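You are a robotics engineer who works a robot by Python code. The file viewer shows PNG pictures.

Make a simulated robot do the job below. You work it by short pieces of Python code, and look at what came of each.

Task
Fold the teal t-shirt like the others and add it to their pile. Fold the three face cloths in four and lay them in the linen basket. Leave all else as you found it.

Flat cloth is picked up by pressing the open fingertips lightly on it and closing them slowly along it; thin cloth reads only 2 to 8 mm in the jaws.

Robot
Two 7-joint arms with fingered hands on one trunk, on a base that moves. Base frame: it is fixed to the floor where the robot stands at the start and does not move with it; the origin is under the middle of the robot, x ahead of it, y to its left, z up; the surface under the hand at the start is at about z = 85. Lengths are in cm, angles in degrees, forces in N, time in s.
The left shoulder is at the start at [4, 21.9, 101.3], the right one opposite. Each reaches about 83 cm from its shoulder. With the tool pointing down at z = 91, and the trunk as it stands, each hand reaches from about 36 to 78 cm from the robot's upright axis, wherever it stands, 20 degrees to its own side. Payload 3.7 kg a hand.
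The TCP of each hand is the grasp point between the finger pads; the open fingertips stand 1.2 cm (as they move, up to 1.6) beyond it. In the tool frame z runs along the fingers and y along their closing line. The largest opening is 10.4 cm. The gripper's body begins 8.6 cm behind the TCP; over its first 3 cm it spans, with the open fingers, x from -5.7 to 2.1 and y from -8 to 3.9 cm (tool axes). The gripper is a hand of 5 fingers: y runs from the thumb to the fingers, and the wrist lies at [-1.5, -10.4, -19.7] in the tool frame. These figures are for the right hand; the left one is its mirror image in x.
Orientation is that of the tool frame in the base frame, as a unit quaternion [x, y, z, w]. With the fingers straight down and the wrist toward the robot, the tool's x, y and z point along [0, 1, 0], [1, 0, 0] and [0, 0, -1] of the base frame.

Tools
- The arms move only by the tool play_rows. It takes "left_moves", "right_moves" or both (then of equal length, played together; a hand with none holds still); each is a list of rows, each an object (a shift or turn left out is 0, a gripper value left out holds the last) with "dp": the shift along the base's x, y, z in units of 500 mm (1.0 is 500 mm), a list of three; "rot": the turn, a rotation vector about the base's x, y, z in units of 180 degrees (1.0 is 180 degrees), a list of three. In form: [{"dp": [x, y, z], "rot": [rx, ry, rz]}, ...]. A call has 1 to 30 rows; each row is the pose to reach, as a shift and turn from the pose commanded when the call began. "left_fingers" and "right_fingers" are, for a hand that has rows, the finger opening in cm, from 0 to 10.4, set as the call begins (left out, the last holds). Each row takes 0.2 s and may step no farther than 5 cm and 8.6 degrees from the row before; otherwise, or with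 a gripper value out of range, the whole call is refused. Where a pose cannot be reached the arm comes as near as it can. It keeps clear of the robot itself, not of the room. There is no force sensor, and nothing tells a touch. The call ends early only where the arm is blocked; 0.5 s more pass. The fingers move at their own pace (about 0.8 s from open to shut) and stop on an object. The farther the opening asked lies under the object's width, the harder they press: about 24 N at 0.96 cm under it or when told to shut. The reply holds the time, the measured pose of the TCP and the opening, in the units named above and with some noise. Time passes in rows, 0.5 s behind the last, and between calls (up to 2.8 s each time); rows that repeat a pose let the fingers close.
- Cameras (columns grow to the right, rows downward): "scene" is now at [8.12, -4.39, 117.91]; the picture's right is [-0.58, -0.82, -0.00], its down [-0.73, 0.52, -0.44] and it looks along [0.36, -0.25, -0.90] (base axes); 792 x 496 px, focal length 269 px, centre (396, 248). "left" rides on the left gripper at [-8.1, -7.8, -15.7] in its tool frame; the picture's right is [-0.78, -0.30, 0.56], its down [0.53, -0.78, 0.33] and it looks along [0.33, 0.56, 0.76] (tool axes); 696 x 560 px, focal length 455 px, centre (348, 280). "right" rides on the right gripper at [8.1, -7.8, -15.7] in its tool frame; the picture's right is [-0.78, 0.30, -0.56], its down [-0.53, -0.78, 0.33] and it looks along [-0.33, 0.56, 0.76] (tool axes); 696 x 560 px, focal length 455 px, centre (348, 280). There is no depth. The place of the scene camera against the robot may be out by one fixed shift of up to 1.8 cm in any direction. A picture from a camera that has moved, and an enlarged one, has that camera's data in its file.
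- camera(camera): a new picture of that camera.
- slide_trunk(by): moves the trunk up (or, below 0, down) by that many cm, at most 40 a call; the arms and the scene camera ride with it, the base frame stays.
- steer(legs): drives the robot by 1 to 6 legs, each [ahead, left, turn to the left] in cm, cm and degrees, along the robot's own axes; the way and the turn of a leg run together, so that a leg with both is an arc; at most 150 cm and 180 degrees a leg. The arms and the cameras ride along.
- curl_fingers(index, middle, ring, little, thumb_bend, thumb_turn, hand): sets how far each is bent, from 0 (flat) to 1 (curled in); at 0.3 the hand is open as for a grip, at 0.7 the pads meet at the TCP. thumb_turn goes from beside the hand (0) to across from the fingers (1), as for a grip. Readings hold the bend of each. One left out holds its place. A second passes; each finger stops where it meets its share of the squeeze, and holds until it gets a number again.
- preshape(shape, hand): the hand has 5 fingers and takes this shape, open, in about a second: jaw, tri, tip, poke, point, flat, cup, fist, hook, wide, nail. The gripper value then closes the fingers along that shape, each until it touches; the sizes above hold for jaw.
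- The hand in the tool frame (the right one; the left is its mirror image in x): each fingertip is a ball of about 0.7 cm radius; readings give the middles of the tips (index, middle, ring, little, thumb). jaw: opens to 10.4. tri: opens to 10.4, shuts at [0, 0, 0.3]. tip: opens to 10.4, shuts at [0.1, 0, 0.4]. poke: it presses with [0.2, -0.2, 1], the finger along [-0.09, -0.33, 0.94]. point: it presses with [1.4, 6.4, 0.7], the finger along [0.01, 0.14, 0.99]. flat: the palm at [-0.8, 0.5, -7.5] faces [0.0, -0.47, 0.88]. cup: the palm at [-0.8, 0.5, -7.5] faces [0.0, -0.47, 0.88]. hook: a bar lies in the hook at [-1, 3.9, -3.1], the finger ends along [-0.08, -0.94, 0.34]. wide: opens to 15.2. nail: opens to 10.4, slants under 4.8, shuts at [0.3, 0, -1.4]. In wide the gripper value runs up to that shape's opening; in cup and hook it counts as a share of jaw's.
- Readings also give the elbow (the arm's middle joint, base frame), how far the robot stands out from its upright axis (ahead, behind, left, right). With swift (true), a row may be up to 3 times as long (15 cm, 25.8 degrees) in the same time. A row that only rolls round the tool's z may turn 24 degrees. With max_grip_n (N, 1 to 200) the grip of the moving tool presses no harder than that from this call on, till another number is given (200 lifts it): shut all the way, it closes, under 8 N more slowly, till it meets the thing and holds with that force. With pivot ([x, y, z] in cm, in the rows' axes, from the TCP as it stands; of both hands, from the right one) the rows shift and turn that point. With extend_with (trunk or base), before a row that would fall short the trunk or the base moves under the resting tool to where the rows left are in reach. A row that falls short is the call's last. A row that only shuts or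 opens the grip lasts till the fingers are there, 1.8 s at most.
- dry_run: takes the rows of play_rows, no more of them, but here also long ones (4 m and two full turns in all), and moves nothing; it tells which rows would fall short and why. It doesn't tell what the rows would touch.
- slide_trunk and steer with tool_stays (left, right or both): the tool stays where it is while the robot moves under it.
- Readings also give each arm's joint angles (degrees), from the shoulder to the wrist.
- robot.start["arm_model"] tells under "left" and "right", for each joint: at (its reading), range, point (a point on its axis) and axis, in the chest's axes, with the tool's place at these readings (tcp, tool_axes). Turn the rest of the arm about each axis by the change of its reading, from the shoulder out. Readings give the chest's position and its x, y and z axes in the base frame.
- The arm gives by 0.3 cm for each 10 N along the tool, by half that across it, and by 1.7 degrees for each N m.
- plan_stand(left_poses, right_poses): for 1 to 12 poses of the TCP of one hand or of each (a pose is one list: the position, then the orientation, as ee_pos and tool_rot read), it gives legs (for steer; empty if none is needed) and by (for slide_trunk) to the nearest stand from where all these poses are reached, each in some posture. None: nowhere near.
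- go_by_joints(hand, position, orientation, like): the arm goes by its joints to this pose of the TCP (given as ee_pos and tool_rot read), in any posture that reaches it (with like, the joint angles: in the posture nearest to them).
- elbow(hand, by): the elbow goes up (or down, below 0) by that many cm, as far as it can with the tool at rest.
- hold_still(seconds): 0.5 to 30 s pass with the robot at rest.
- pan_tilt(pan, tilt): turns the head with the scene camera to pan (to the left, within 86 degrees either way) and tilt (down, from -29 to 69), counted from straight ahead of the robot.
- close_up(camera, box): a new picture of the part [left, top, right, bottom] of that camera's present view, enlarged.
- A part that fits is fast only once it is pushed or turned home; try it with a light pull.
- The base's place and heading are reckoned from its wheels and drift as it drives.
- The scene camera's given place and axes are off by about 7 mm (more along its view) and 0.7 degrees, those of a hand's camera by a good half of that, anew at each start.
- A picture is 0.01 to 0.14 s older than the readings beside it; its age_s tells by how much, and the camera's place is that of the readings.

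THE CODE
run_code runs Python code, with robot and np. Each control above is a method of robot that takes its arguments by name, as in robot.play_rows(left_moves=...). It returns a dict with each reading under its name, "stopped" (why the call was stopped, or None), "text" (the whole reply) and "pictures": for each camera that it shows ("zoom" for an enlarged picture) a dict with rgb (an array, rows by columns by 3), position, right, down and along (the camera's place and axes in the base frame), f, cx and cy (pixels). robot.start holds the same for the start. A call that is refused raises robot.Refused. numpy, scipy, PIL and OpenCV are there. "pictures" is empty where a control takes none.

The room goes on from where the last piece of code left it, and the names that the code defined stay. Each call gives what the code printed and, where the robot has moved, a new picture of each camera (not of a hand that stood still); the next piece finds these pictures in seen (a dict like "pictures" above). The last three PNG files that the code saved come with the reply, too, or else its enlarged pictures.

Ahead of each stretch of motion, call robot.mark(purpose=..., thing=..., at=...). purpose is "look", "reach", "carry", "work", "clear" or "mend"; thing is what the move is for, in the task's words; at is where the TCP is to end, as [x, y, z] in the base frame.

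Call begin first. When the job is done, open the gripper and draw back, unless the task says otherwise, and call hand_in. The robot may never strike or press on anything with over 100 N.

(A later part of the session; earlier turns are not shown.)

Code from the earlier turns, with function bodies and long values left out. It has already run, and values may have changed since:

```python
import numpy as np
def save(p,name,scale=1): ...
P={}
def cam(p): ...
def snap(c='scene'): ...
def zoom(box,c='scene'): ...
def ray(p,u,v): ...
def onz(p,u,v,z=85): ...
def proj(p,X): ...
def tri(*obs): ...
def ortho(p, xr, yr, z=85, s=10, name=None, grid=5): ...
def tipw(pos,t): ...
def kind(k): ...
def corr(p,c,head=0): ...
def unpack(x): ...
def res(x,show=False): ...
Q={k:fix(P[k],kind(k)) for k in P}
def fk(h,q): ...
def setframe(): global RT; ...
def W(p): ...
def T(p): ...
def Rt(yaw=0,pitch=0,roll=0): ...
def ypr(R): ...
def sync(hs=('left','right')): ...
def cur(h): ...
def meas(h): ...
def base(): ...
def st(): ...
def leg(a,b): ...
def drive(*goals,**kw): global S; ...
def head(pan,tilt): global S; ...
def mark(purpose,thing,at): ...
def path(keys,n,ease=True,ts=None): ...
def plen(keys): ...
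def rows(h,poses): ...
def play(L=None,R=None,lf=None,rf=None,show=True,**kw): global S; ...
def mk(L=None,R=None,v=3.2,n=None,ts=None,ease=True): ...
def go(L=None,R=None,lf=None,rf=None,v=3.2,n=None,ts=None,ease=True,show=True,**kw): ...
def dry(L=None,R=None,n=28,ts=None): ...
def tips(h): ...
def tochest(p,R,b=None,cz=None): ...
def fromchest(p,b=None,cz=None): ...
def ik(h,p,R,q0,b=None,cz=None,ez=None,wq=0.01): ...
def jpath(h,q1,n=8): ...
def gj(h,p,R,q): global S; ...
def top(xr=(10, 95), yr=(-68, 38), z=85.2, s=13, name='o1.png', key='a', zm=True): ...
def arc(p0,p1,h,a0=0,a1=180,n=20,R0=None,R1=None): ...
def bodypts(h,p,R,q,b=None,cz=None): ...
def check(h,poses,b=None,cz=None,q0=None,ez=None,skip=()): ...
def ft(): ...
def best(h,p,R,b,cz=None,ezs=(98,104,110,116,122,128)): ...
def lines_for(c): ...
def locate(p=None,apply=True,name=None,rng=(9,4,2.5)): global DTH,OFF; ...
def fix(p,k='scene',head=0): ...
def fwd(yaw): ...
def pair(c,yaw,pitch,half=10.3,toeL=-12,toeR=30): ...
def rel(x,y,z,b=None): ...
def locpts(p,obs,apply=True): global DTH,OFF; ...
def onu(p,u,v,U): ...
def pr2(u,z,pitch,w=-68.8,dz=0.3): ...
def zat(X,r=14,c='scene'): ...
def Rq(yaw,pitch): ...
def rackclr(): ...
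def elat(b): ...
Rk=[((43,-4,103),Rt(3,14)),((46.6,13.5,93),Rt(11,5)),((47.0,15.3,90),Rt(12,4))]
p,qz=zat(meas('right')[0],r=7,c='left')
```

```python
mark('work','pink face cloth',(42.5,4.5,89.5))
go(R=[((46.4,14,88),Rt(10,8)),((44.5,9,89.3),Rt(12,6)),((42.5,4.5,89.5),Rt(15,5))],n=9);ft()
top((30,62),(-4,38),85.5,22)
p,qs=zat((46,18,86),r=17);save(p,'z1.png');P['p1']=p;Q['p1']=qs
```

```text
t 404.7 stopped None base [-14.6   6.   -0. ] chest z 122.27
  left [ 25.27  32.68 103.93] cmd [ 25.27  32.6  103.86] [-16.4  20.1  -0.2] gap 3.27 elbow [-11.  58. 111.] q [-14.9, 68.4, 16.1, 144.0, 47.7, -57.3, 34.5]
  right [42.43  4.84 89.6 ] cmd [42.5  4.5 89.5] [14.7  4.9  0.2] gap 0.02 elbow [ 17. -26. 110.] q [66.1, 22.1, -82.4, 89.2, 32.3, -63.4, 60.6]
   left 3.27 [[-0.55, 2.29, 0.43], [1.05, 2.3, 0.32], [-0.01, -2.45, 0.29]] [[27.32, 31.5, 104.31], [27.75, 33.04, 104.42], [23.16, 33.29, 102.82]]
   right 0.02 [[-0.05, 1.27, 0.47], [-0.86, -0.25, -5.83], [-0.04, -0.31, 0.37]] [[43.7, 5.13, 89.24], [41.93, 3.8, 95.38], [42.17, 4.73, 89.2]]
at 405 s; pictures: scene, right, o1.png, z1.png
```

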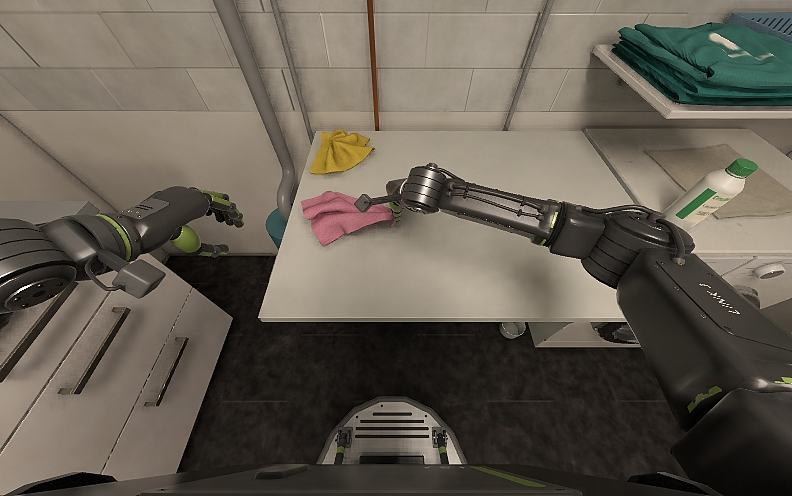

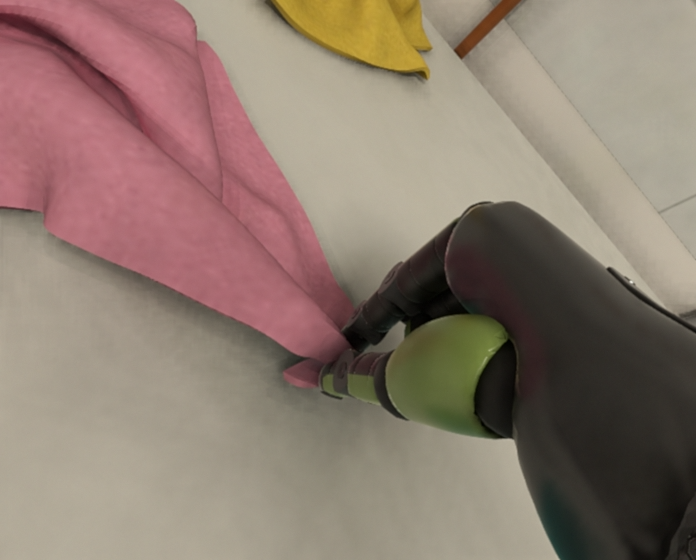

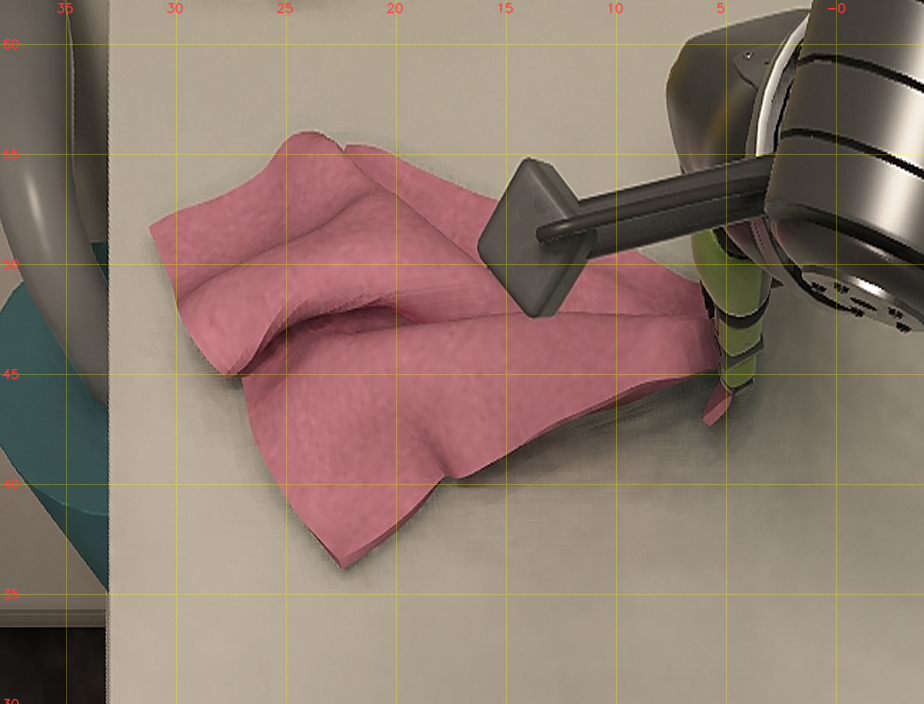

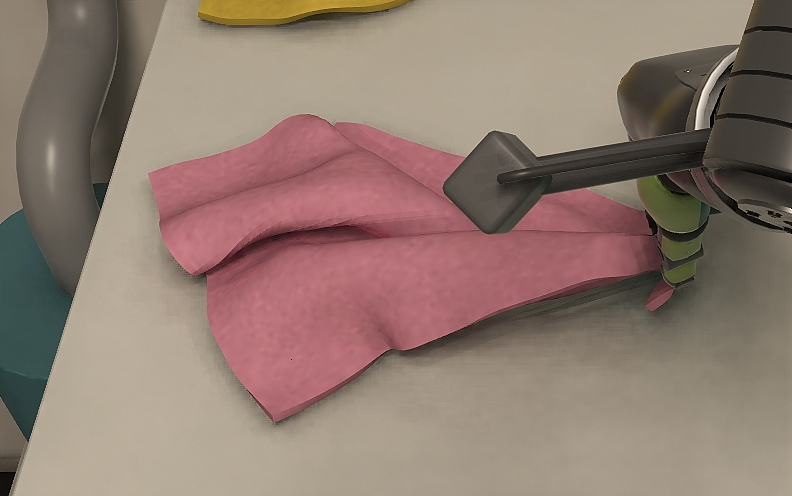

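```python
p,qz=zat(meas('right')[0]+[0,0,-1],r=5,c='right');save(p,'z1.png')
p,ql=zat(meas('right')[0]+[0,0,-1],r=7,c='left');save(p,'z2.png')
p,qs=zat(meas('right')[0]+[0,0,-1],r=6);save(p,'z3.png')
```

```text
at 405 s; pictures: z1.png, z2.png, z3.png
```

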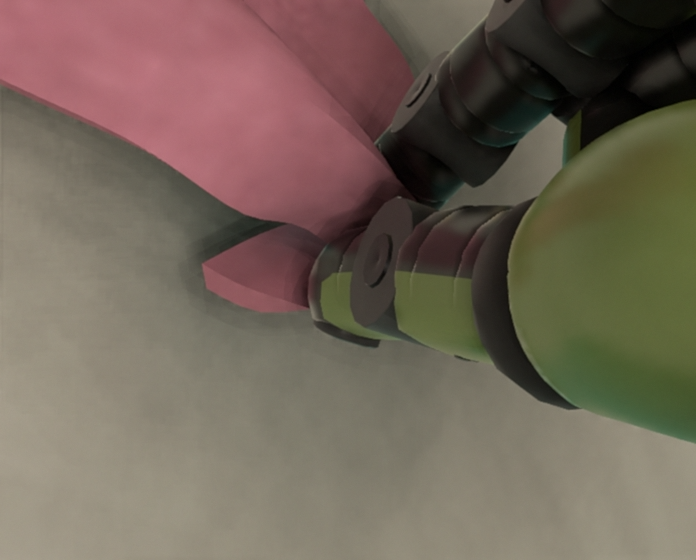

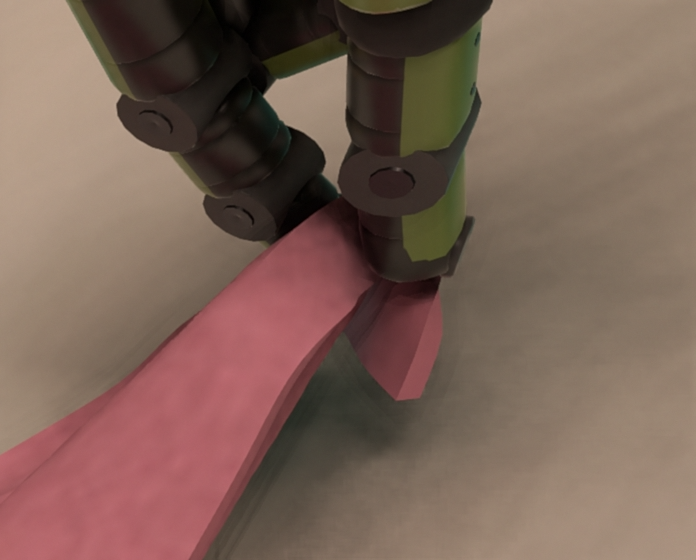

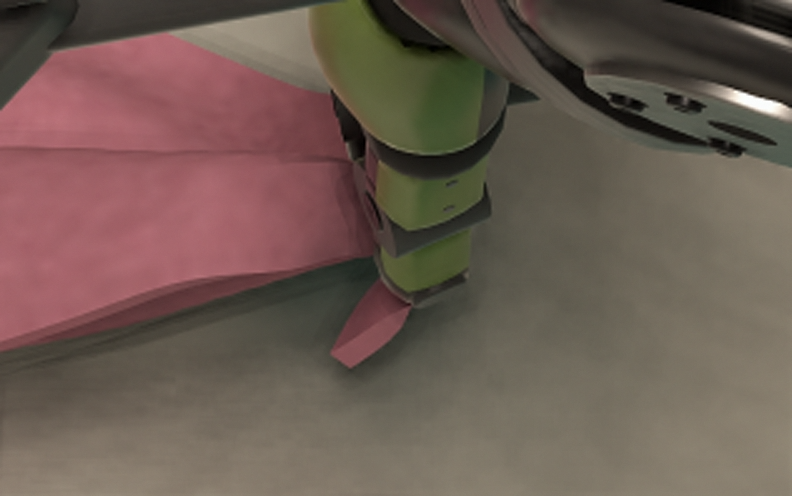

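```python
mark('reach','pink face cloth',(38.3,22.3,86.2))
S=robot.preshape(shape='tip',hand='left')
Lk=[((33,27,96),Rt(-36,11)),((38.2,22.5,89.8),Rt(-49,4))]
dry(L=Lk+[((38.3,22.4,86.2),Rt(-49,4))])
go(L=Lk,lf=3.3,n=12);ft()
p,qz=zat((38.5,22,86),r=8,c='left');save(p,'z1.png')
ortho(qz,(32,46),(15,29),z=85.4,s=45,name='o1.png',grid=1)
```

```text
every row is in reach
left fingertips at the last pose, as now bent (base frame): [[39.1, 24.2, 86.4], [34.9, 29.0, 90.6], [35.4, 30.5, 91.5], [36.2, 31.5, 91.9], [30.3, 31.7, 85.7]]
t 408.6 stopped None base [-14.6   6.   -0. ] chest z 122.34
  left [37.96 22.3  89.88] cmd [38.2 22.5 89.8] [-49.    3.7  -0.1] gap 3.02 elbow [  7.  47. 104.] q [39.0, 40.1, -40.4, 96.2, 64.1, -63.0, -15.3]
  right [42.46  4.83 89.59] cmd [42.5  4.5 89.5] [14.7  4.9  0.2] gap 0.02 elbow [ 17. -26. 110.] q [66.1, 22.1, -82.4, 89.5, 32.2, -63.7, 60.8]
   left 3.02 [[-0.04, 2.29, 0.37], [0.88, -0.34, -4.68], [0.0, -2.44, 0.28]] [[39.44, 20.53, 89.66], [38.2, 23.36, 94.53], [36.37, 24.12, 89.44]]
   right 0.02 [[-0.05, 1.27, 0.47], [-0.86, -0.25, -5.83], [-0.04, -0.31, 0.37]] [[43.73, 5.11, 89.23], [41.96, 3.78, 95.37], [42.2, 4.72, 89.19]]
at 409 s; pictures: scene, left, z1.png, o1.png
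```

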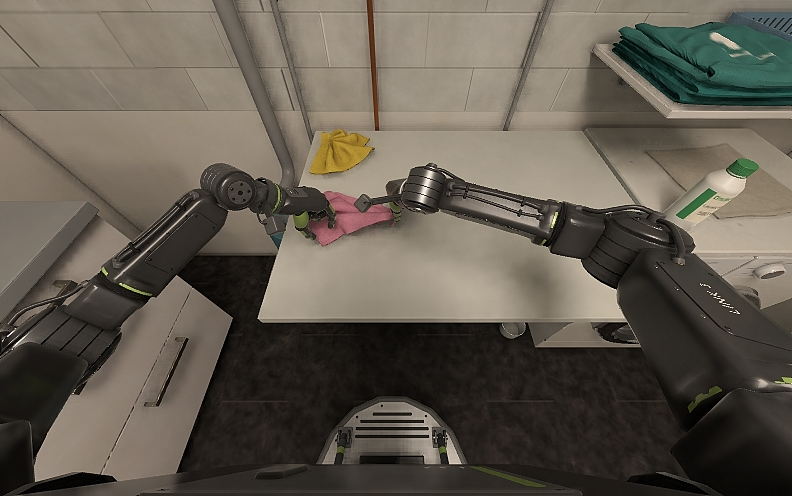

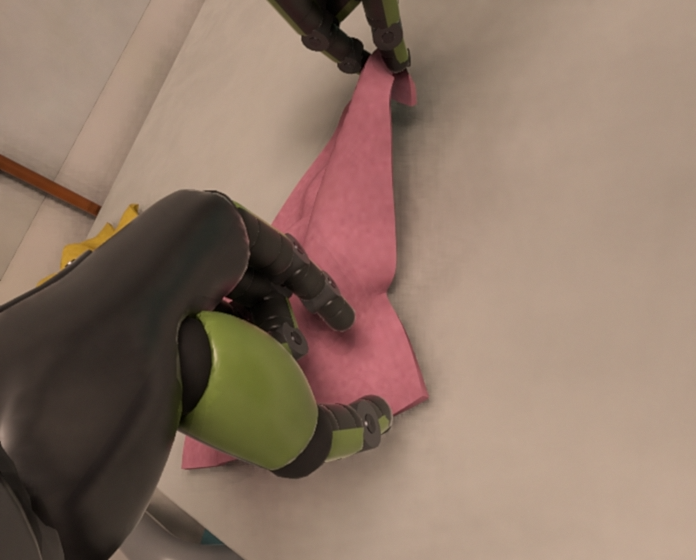

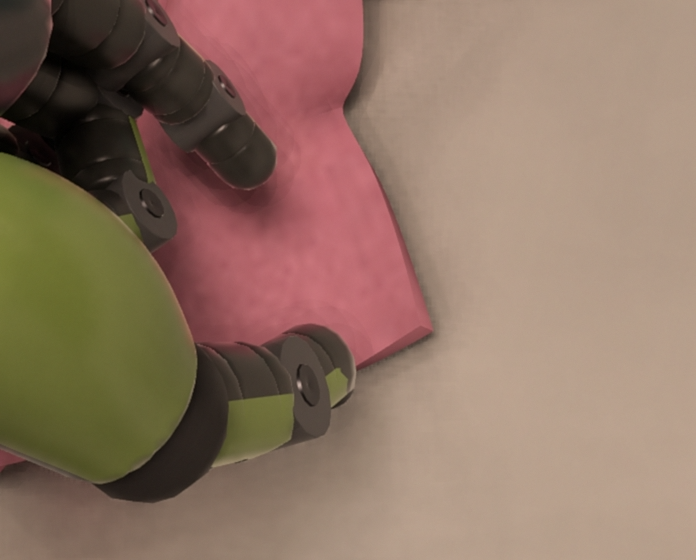

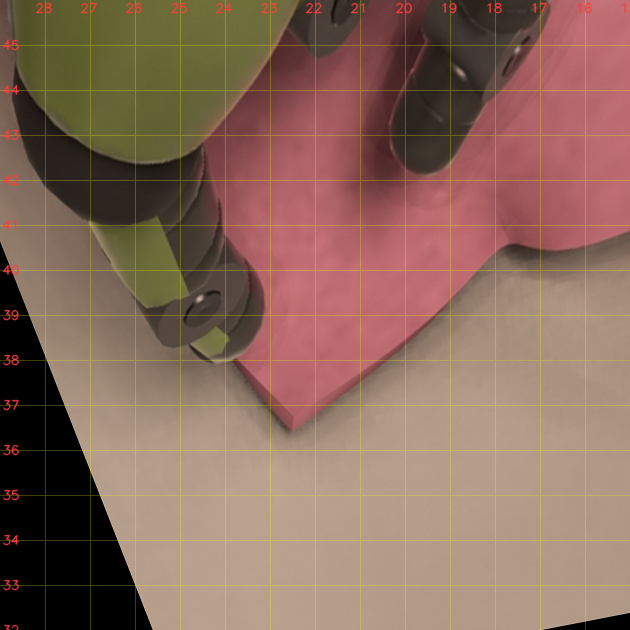

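```python
go(L=[((38.65,22.65,86.15),Rt(-49,4))],n=5,show=False);print(meas('left')[0],tips('left')[[0,4]].tolist())
mark('work','pink face cloth',(38.4,22.9,86.3))
go(L=[((38.4,22.9,86.25),Rt(-49,9))],lf=0,max_grip_n=7.9,n=6,ease=False,show=False);print(meas('left')[0],S['left_fingertips'])
go(L=[((38.4,22.9,86.5),Rt(-49,9))],lf=0,max_grip_n=11,n=2,ease=False);ft()
p,qz=zat(meas('left')[0],r=5,c='left');save(p,'z1.png')
p,qs=zat(meas('left')[0],r=7);save(p,'z2.png')
```

```text
[38.50063243 22.57298069 86.49      ] [[39.99, 20.8, 86.28], [36.91, 24.39, 86.04]]
[38.23463541 22.9038063  86.55      ] [[-0.1, 0.94, 0.51], [0.88, -0.34, -4.68], [2.55, -0.65, -5.51], [3.63, -0.86, -6.15], [0.03, -0.76, 0.38]]
t 412.8 stopped None base [-14.6   6.   -0. ] chest z 122.13
  left [38.29 23.05 86.54] cmd [38.4 22.9 86.5] [-49.    8.9  -0.3] gap 0.01 elbow [  5.  47. 102.] q [33.1, 40.8, -38.6, 93.4, 66.9, -53.7, -22.5]
  right [42.44  4.86 89.57] cmd [42.5  4.5 89.5] [14.7  4.9  0.2] gap 0.02 elbow [ 17. -26. 110.] q [66.1, 22.0, -82.4, 89.4, 32.3, -63.6, 60.8]
   left 0.01 [[-0.16, 0.92, 0.52], [0.9, -0.35, -5.43], [0.02, -0.69, 0.42]] [[38.81, 22.19, 86.17], [38.21, 24.55, 91.84], [37.89, 23.53, 86.02]]
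   right 0.02 [[-0.05, 1.27, 0.47], [-0.86, -0.25, -5.83], [-0.04, -0.31, 0.37]] [[43.72, 5.14, 89.21], [41.94, 3.81, 95.35], [42.18, 4.75, 89.17]]
at 413 s; pictures: scene, left, z1.png, z2.png
```

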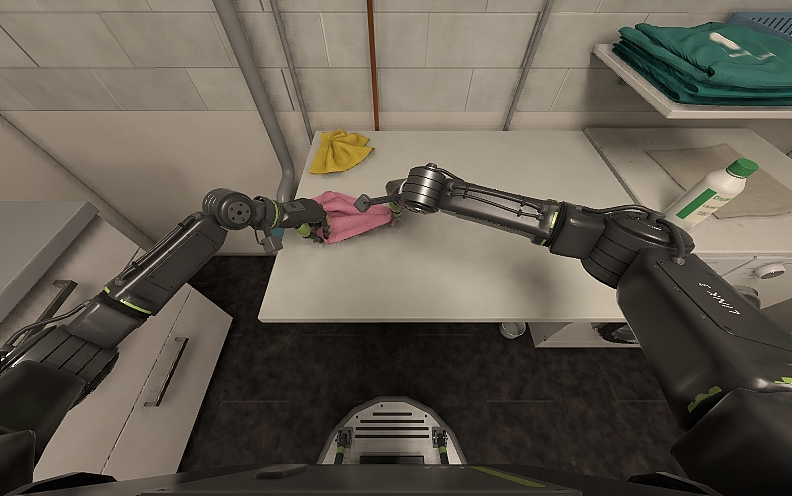

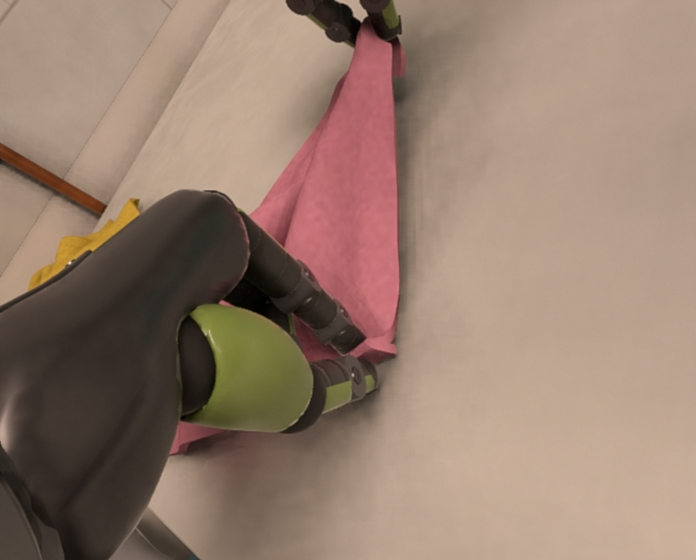

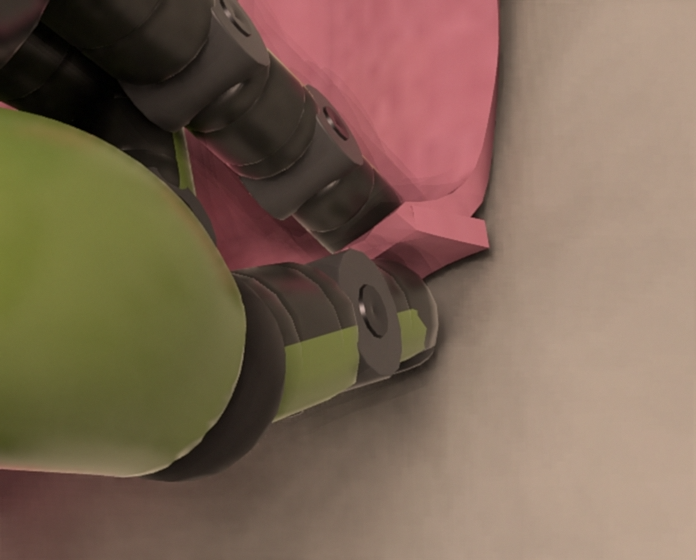

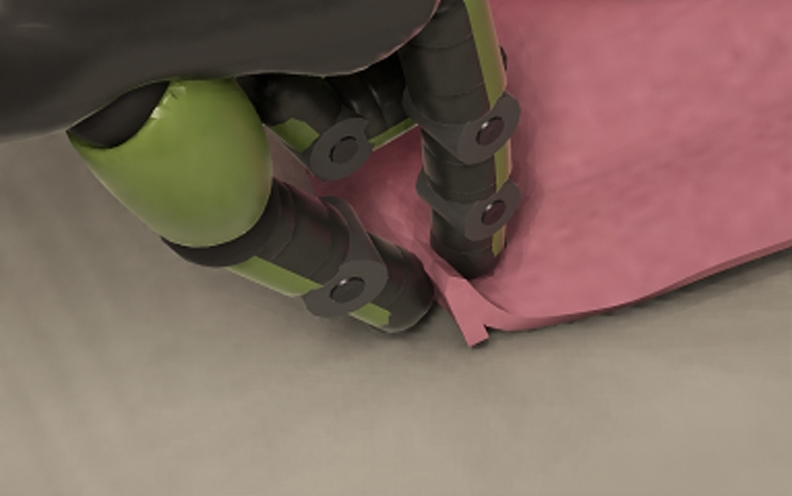

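```python
Lk=[((38.2,22.5,89.5),Rt(-52,7)),((35,17,101),Rt(-65,3)),((30,10,113),Rt(-78,0))]
Rk=[((41.8,3.8,91.5),Rt(14,5)),((36.8,-2.5,101.5),Rt(10,3)),((30,-10,113),Rt(6,2))]
dry(L=Lk,R=Rk)
mark('work','pink face cloth',(30,-10,113))
go(L=Lk,R=Rk,lf=0,rf=0,max_grip_n=9,n=18,ts=[0,.16,.56,1])
ft()
p,qs=zat((30,0,100),r=22);save(p,'z1.png')
```

```text
every row is in reach
left fingertips at the last pose, as now bent (base frame): [[28.4, 13.6, 112.6], [28.9, 15.2, 118.5], [30.3, 16.0, 119.3], [31.4, 16.4, 119.8], [28.0, 15.2, 112.7]]
right fingertips at the last pose, as now bent (base frame): [[32.2, -4.7, 112.6], [30.8, -6.0, 118.8], [30.9, -7.6, 119.5], [31.0, -8.8, 120.0], [30.7, -5.1, 112.6]]
t 416.9 stopped None base [-14.6   6.   -0. ] chest z 122.26
  left [ 29.98   9.7  113.18] cmd [ 30.  10. 113.] [-77.8  -0.2   0.3] gap 0.01 elbow [ 18.  40. 114.] q [71.2, 24.7, -42.7, 102.6, 85.0, -94.4, -9.0]
  right [ 29.88  -9.92 113.06] cmd [ 30. -10. 113.] [ 6.1  2.2 -0. ] gap 0.02 elbow [ 11. -39. 122.] q [87.2, 50.1, -64.0, 127.1, 65.9, -95.1, 64.4]
   left 0.01 [[-0.16, 0.92, 0.52], [0.89, -0.2, -5.8], [0.02, -0.69, 0.42]] [[30.02, 8.77, 112.66], [30.78, 10.06, 118.98], [29.85, 10.38, 112.76]]
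   right 0.02 [[-0.05, 1.27, 0.47], [-0.92, -0.22, -5.88], [-0.04, -0.31, 0.37]] [[31.17, -9.83, 112.64], [29.54, -10.88, 118.93], [29.59, -9.99, 112.68]]
at 418 s; pictures: scene, right, left, z1.png
```

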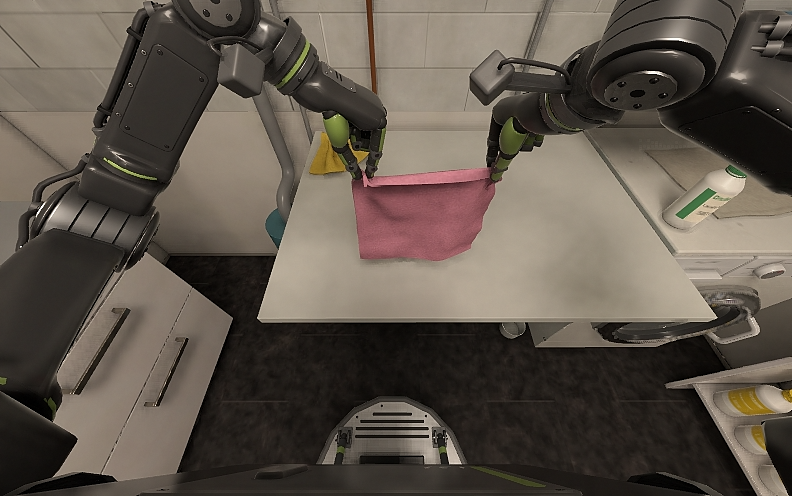

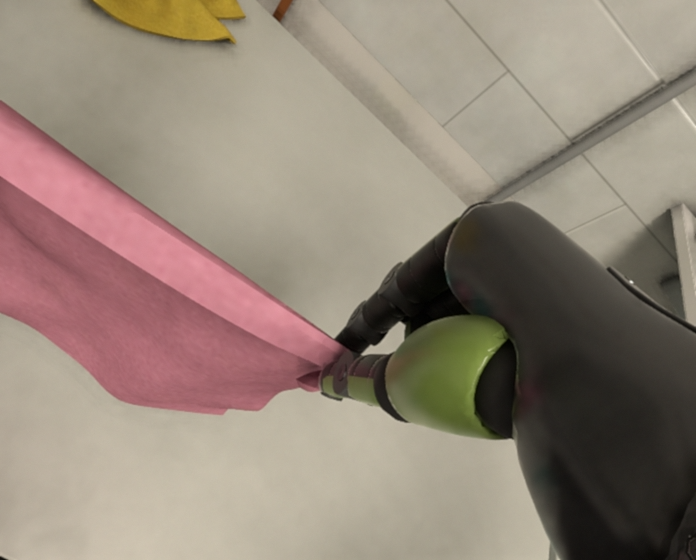

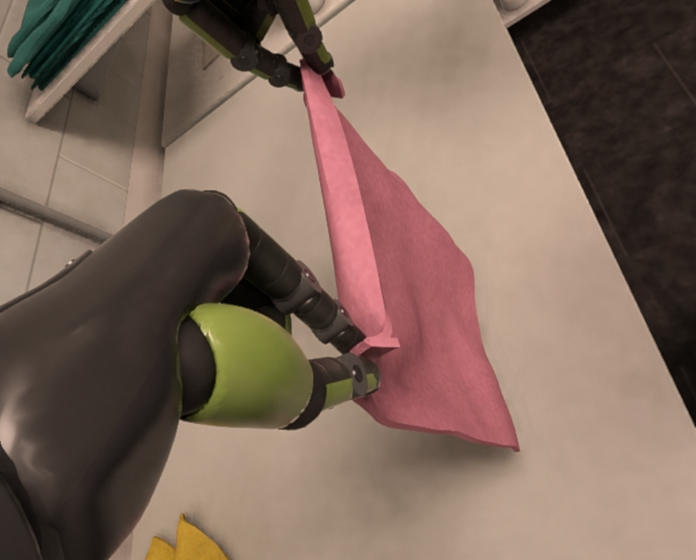

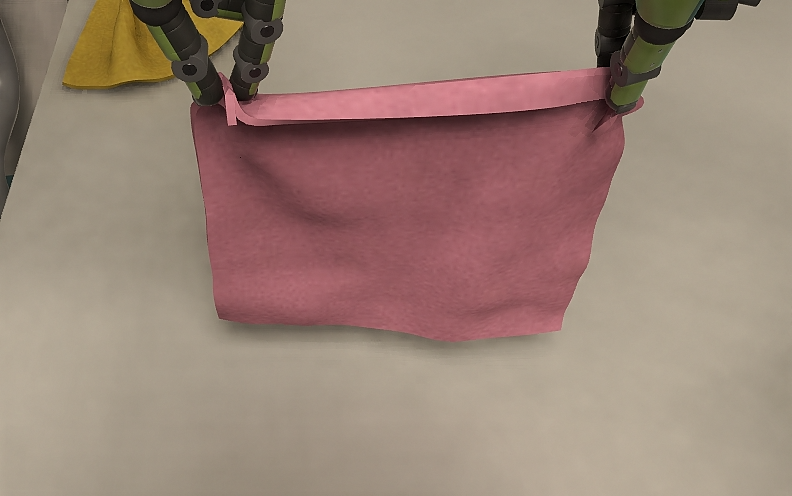

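```python
qr=fix(seen['right'],'right');ql=fix(seen['left'],'left')
print('BL',tri((qs,219,318),(ql,519,450)),'BR',tri((qs,561,330),(qr,224,414)))
p,q1=zat(meas('right')[0]+[0,0,-1],r=6);save(p,'z1.png')
p,q2=zat(meas('right')[0]+[0,0,-1],r=6,c='left');save(p,'z2.png')
p,q3=zat(meas('left')[0]+[0,0,-1],r=6);save(p,'z3.png')
```

```text
BL (array([29.3, 12.1, 93.3]), [0.39, 0.39]) BR (array([ 34.6, -14. ,  84.6]), [0.58, 0.58])
at 420 s; pictures: z1.png, z2.png, z3.png
```

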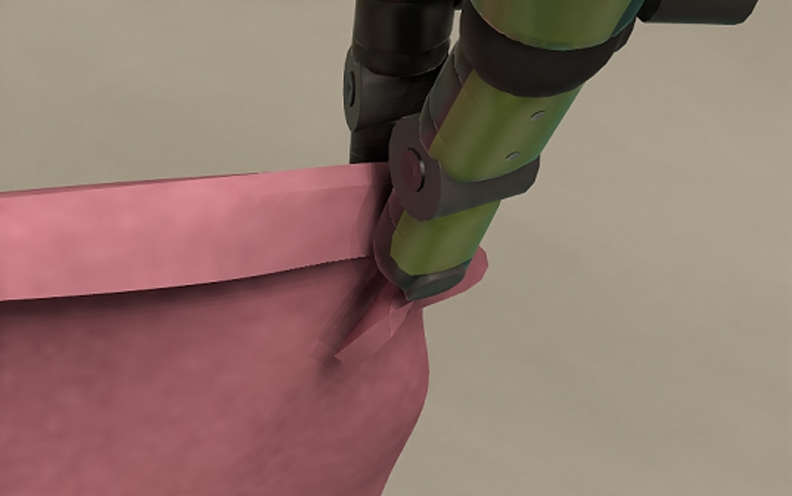

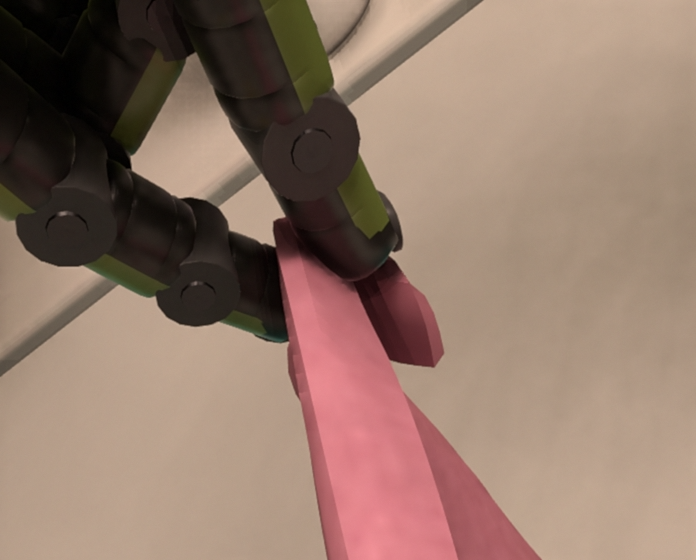

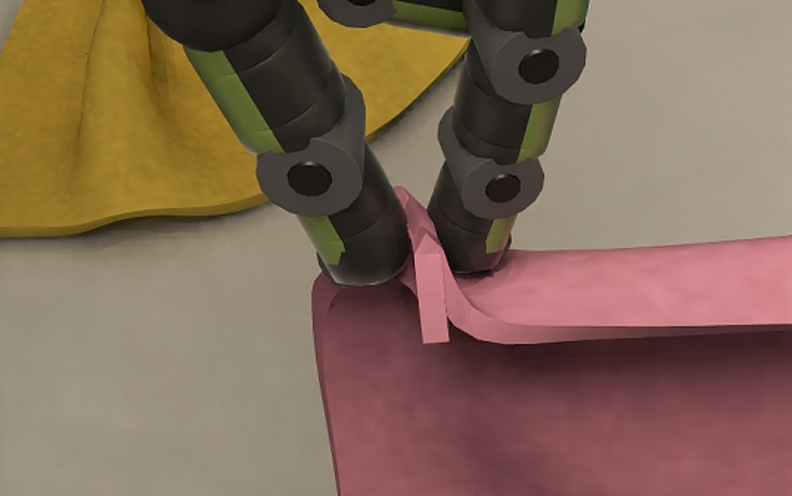

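```python
p,qs=zat((30,0,100),r=22);save(p,'z1.png')
p2=snap('left');ql=fix(p2,'left');save(p2,'z2.png')
p3=snap('right');qr=fix(p3,'right');save(p3,'z3.png')
```

```text
at 420 s; pictures: z1.png, z2.png, z3.png
```

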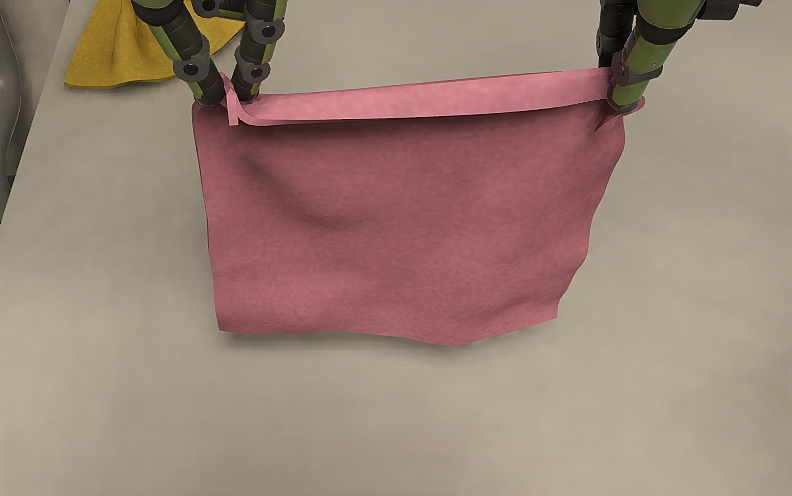

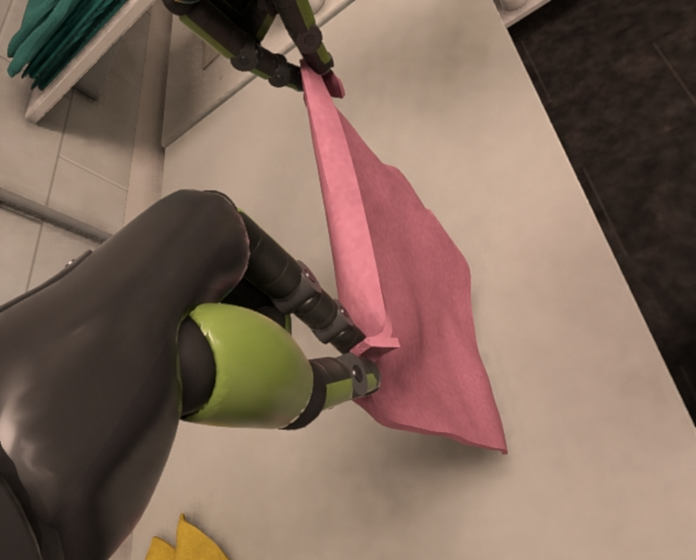

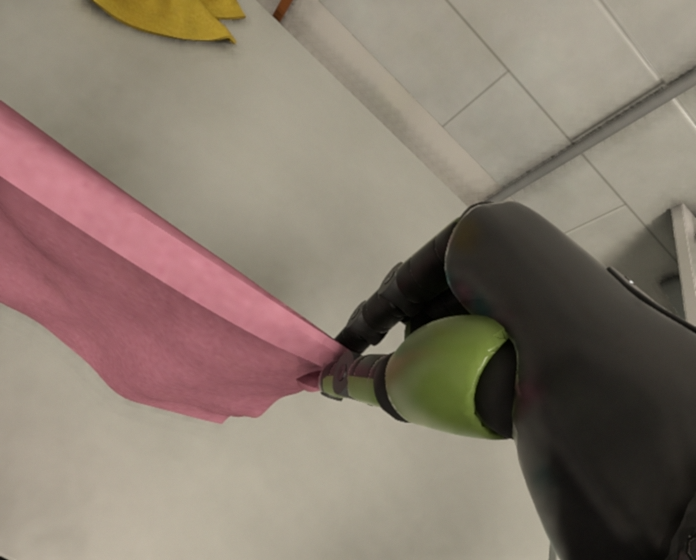

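```python
print('BL',tri((qs,220,330),(ql,507,454)),'BR',tri((qs,557,318),(qr,222,422)),'bulge',tri((qs,455,346),(qr,122,398),(ql,470,268)),'side',tri((qs,586,258),(qr,258,416),(ql,399,168)))
```

```text
BL (array([30.9, 12.2, 89.8]), [0.03, 0.03]) BR (array([ 32.7, -12.8,  88.8]), [0.14, 0.14]) bulge (array([29.9, -4.8, 89.1]), [0.13, 0.2, 0.22]) side (array([ 31.4, -12.5,  97.7]), [0.17, 0.36, 0.21])
at 420 s; pictures: none, as the robot has not moved
```

```python
ks=[(30.8,110),(34.5,107.8),(40,104),(46.5,97.3)]
Lk=[((u,10,z),Rq(-78,p_)) for (u,z),p_ in zip(ks,(1,2,4,6))];Rk=[((u,-10,z),Rq(6,p_)) for (u,z),p_ in zip(ks,(2,2,2,2))]
dry(L=Lk,R=Rk)
mark('work','pink face cloth',(46.5,-10,97.3))
go(L=Lk,R=Rk,n=15)
q=top((24,56),(-22,20),85.3,20)
p,qs=zat((40,0,90),r=21);save(p,'z1.png')
```

```text
every row is in reach
left fingertips at the last pose, as now bent (base frame): [[44.8, 16.0, 96.9], [44.7, 17.2, 103.3], [46.1, 18.1, 104.2], [47.1, 18.5, 104.7], [44.4, 17.5, 97.0]]
right fingertips at the last pose, as now bent (base frame): [[48.6, -2.4, 96.9], [47.1, -3.6, 103.2], [47.3, -5.2, 103.8], [47.4, -6.4, 104.3], [47.0, -2.8, 96.9]]
t 423.7 stopped None base [-14.6   6.   -0. ] chest z 122.26
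  left [46.37  9.74 97.49] cmd [46.5 10.  97.3] [-77.9   1.3   5.8] gap 0.01 elbow [ 18.  34. 110.] q [65.1, 14.7, -48.1, 62.5, 74.3, -74.7, -46.8]
  right [46.45 -9.88 97.43] cmd [ 46.5 -10.   97.3] [ 6.1  2.2 -0. ] gap 0.02 elbow [ 15. -33. 115.] q [72.4, 37.7, -73.8, 90.6, 47.4, -67.6, 48.9]
at 424 s; pictures: scene, right, left, o1.png, z1.png
```

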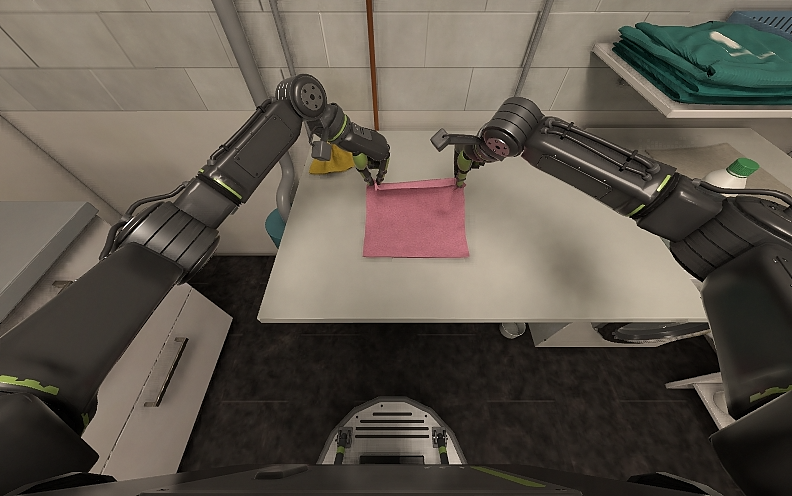

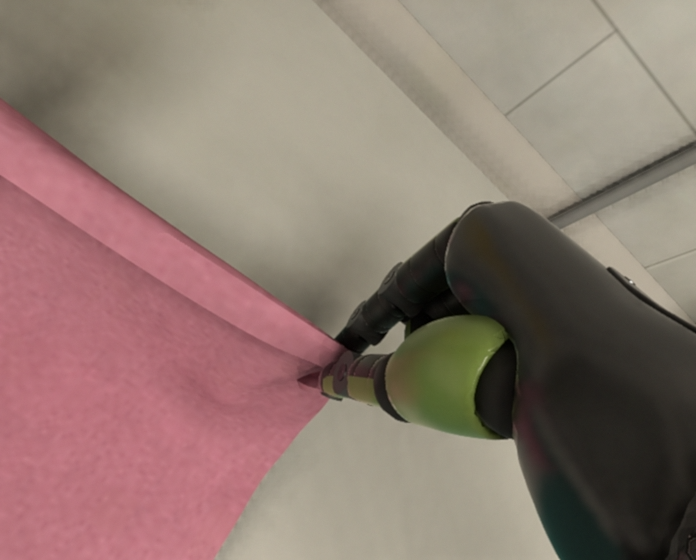

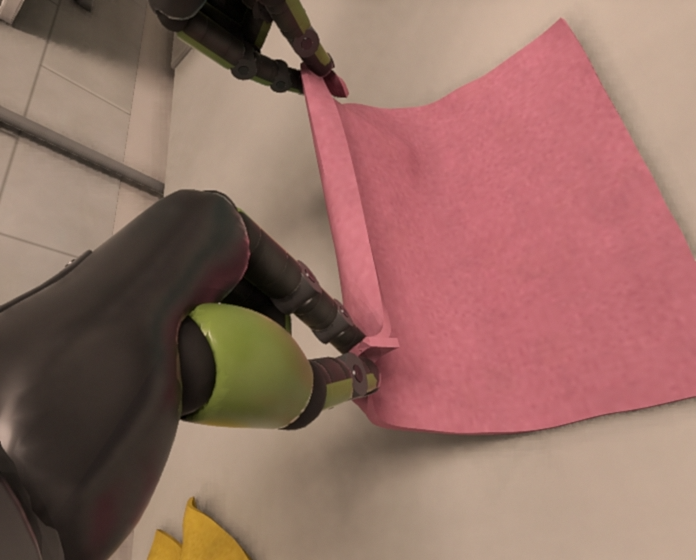

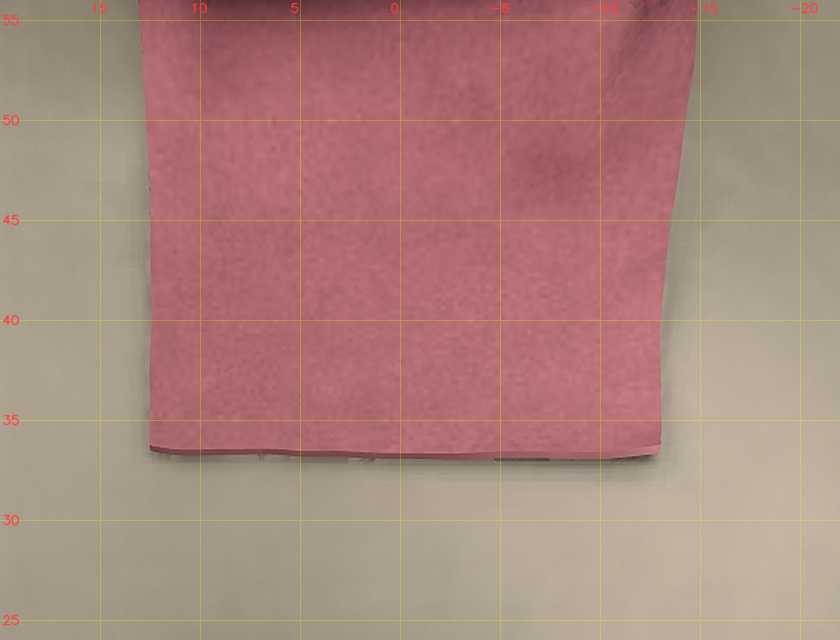

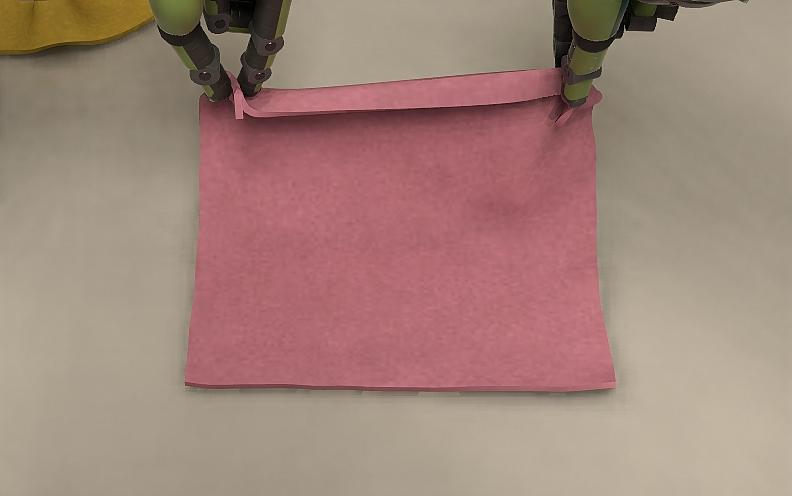

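```python
X,e=tri((q1,337,360),(q2,438,362));print('right tab',X-np.array([29.88,-9.92,113.06]),e)
ql=fix(seen['left'],'left')
X,e=tri((qs,239,118),(ql,399,344));print('left tab',X-meas('left')[0],e)
X,e=tri((qs,603,97),(fix(seen['right'],'right'),330,392));print('right loop',X-meas('right')[0],e)
check('right',[((40,-10.2,94),Rt(0,-12)),((36.3,-10.3,87.5),Rt(0,-28))])
check('left',[((40,10,94),Rt(-82,-8)),((35,10,87.5),Rt(-86,-20))])
```

```text
right tab [-0.38  0.52 -3.06] [0.03, 0.03]
left tab [-1.46991588 -0.64478994 -1.59      ] [0.07, 0.07]
right loop [ 0.04772339 -1.31694959 -1.93      ] [0.82, 0.82]
right [ 40.  -10.2  94. ] [  0. -12.   0.] q [71, 37, -75, 92, 55, -78, 54] err 0.0 lim 37 el [14, -34, 114] (np.float64(16.5), 'palm', 'table')
right [ 36.3 -10.3  87.5] [  0. -28.   0.] q [66, 33, -76, 82, 64, -81, 47] err 0.0 lim 34 el [15, -32, 112] (np.float64(8.8), 'palm', 'table')
left [40 10 94] [-82.  -8.   0.] q [62, 16, -53, 69, 73, -82, -41] err 0.0 lim 33 el [17, 35, 109] (np.float64(16.7), 'palm', 'table')
left [35.  10.  87.5] [-86. -20.   0.] q [58, 15, -62, 75, 65, -84, -36] err 0.0 lim 31 el [16, 34, 107] (np.float64(9.5), 'palm', 'table')
at 424 s; pictures: none, as the robot has not moved
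```

```python
Lk=[((42,10,95.7),Rt(-81,-8,4)),((37.5,10,92),Rt(-85,-22,2)),((35.1,10,88.0),Rt(-88,-33,0))]
Rk=[((42.3,-10.1,95.5),Rt(4,-12)),((38.6,-10.2,92),Rt(2,-27)),((36.6,-10.2,88.2),Rt(0,-38))]
dry(L=Lk,R=Rk);check('left',Lk);check('right',Rk)
```

```text
every row is in reach
left fingertips at the last pose, as now bent (base frame): [[33.3, 14.7, 87.2], [34.7, 12.4, 93.2], [36.3, 12.5, 93.9], [37.5, 12.5, 94.2], [33.1, 16.0, 88.1]]
right fingertips at the last pose, as now bent (base frame): [[38.2, -4.2, 87.0], [41.1, -4.7, 93.0], [41.5, -6.2, 93.6], [41.8, -7.4, 94.1], [37.1, -4.3, 88.1]]
left [42.  10.  95.7] [-81.  -8.   4.] q [65, 15, -53, 68, 71, -81, -42] err 0.0 lim 34 el [18, 35, 110] (np.float64(18.4), 'palm', 'table')
left [37.5 10.  92. ] [-85. -22.   2.] q [64, 13, -61, 72, 66, -88, -36] err 0.0 lim 27 el [18, 33, 109] (np.float64(13.8), 'palm', 'table')
left [35.1 10.  88. ] [-88. -33.   0.] q [63, 8, -68, 69, 61, -92, -34] err 0.0 lim 23 el [18, 31, 109] (np.float64(8.8), 'palm', 'table')
right [ 42.3 -10.1  95.5] [  4. -12.   0.] q [73, 35, -74, 86, 58, -77, 46] err 0.0 lim 38 el [15, -33, 115] (np.float64(18.0), 'palm', 'table')
right [ 38.6 -10.2  92. ] [  2. -27.   0.] q [71, 32, -75, 79, 67, -85, 43] err 0.0 lim 30 el [16, -31, 114] (np.float64(13.4), 'palm', 'table')
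right [ 36.6 -10.2  88.2] [  0. -38.   0.] q [69, 27, -75, 68, 72, -88, 39] err 0.0 lim 27 el [17, -29, 112] (np.float64(8.4), 'palm', 'table')
at 424 s; pictures: scene
```

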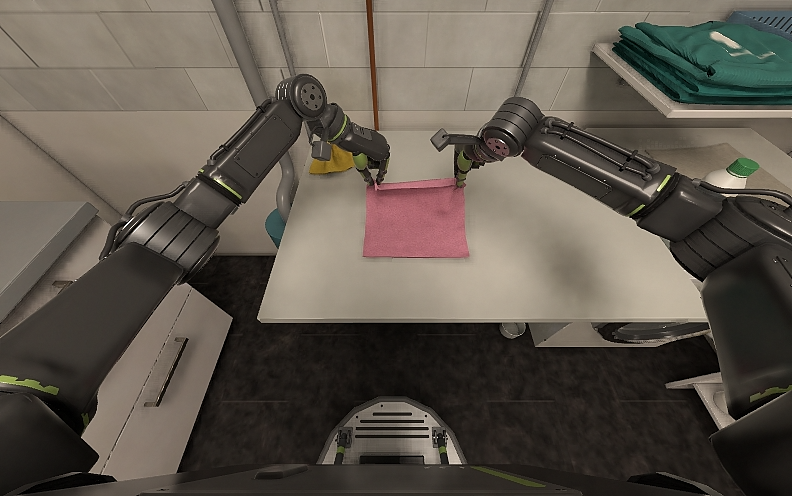

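```python
Lk=[((42,9.9,95.7),Rt(-81,-8,4)),((37.5,9.7,92),Rt(-85,-22,2)),((35.1,9.5,88.0),Rt(-88,-33,0))]
mark('work','pink face cloth',(36.6,-10.2,88.2))
go(L=Lk,R=Rk,n=14);ft()
q=top((26,52),(-19,19),85.8,24)
p,qs=zat((39,0,87),r=18);save(p,'z1.png')
```

```text
t 427.1 stopped None base [-14.6   6.   -0. ] chest z 122.26
  left [34.91  9.14 88.16] cmd [35.1  9.5 88. ] [-88.2 -32.6   0. ] gap 0.01 elbow [ 18.  31. 109.] q [63.7, 8.3, -69.3, 70.4, 62.0, -91.5, -32.2]
  right [36.42 -9.93 88.25] cmd [ 36.6 -10.2  88.2] [  0.3 -37.6   0.4] gap 0.02 elbow [ 17. -30. 113.] q [69.0, 28.7, -76.2, 72.0, 72.1, -87.6, 41.5]
   left 0.01 [[-0.16, 0.92, 0.52], [0.83, -0.24, -5.88], [-0.15, -0.69, 0.4]] [[34.77, 8.64, 87.23], [35.83, 6.19, 93.24], [34.73, 9.93, 88.2]]
   right 0.02 [[0.15, 1.21, 0.57], [-0.92, -0.22, -5.88], [0.02, -0.41, 0.37]] [[37.03, -9.77, 87.06], [39.83, -10.87, 93.04], [35.86, -9.91, 88.21]]
at 427 s; pictures: scene, right, left, o1.png, z1.png
```

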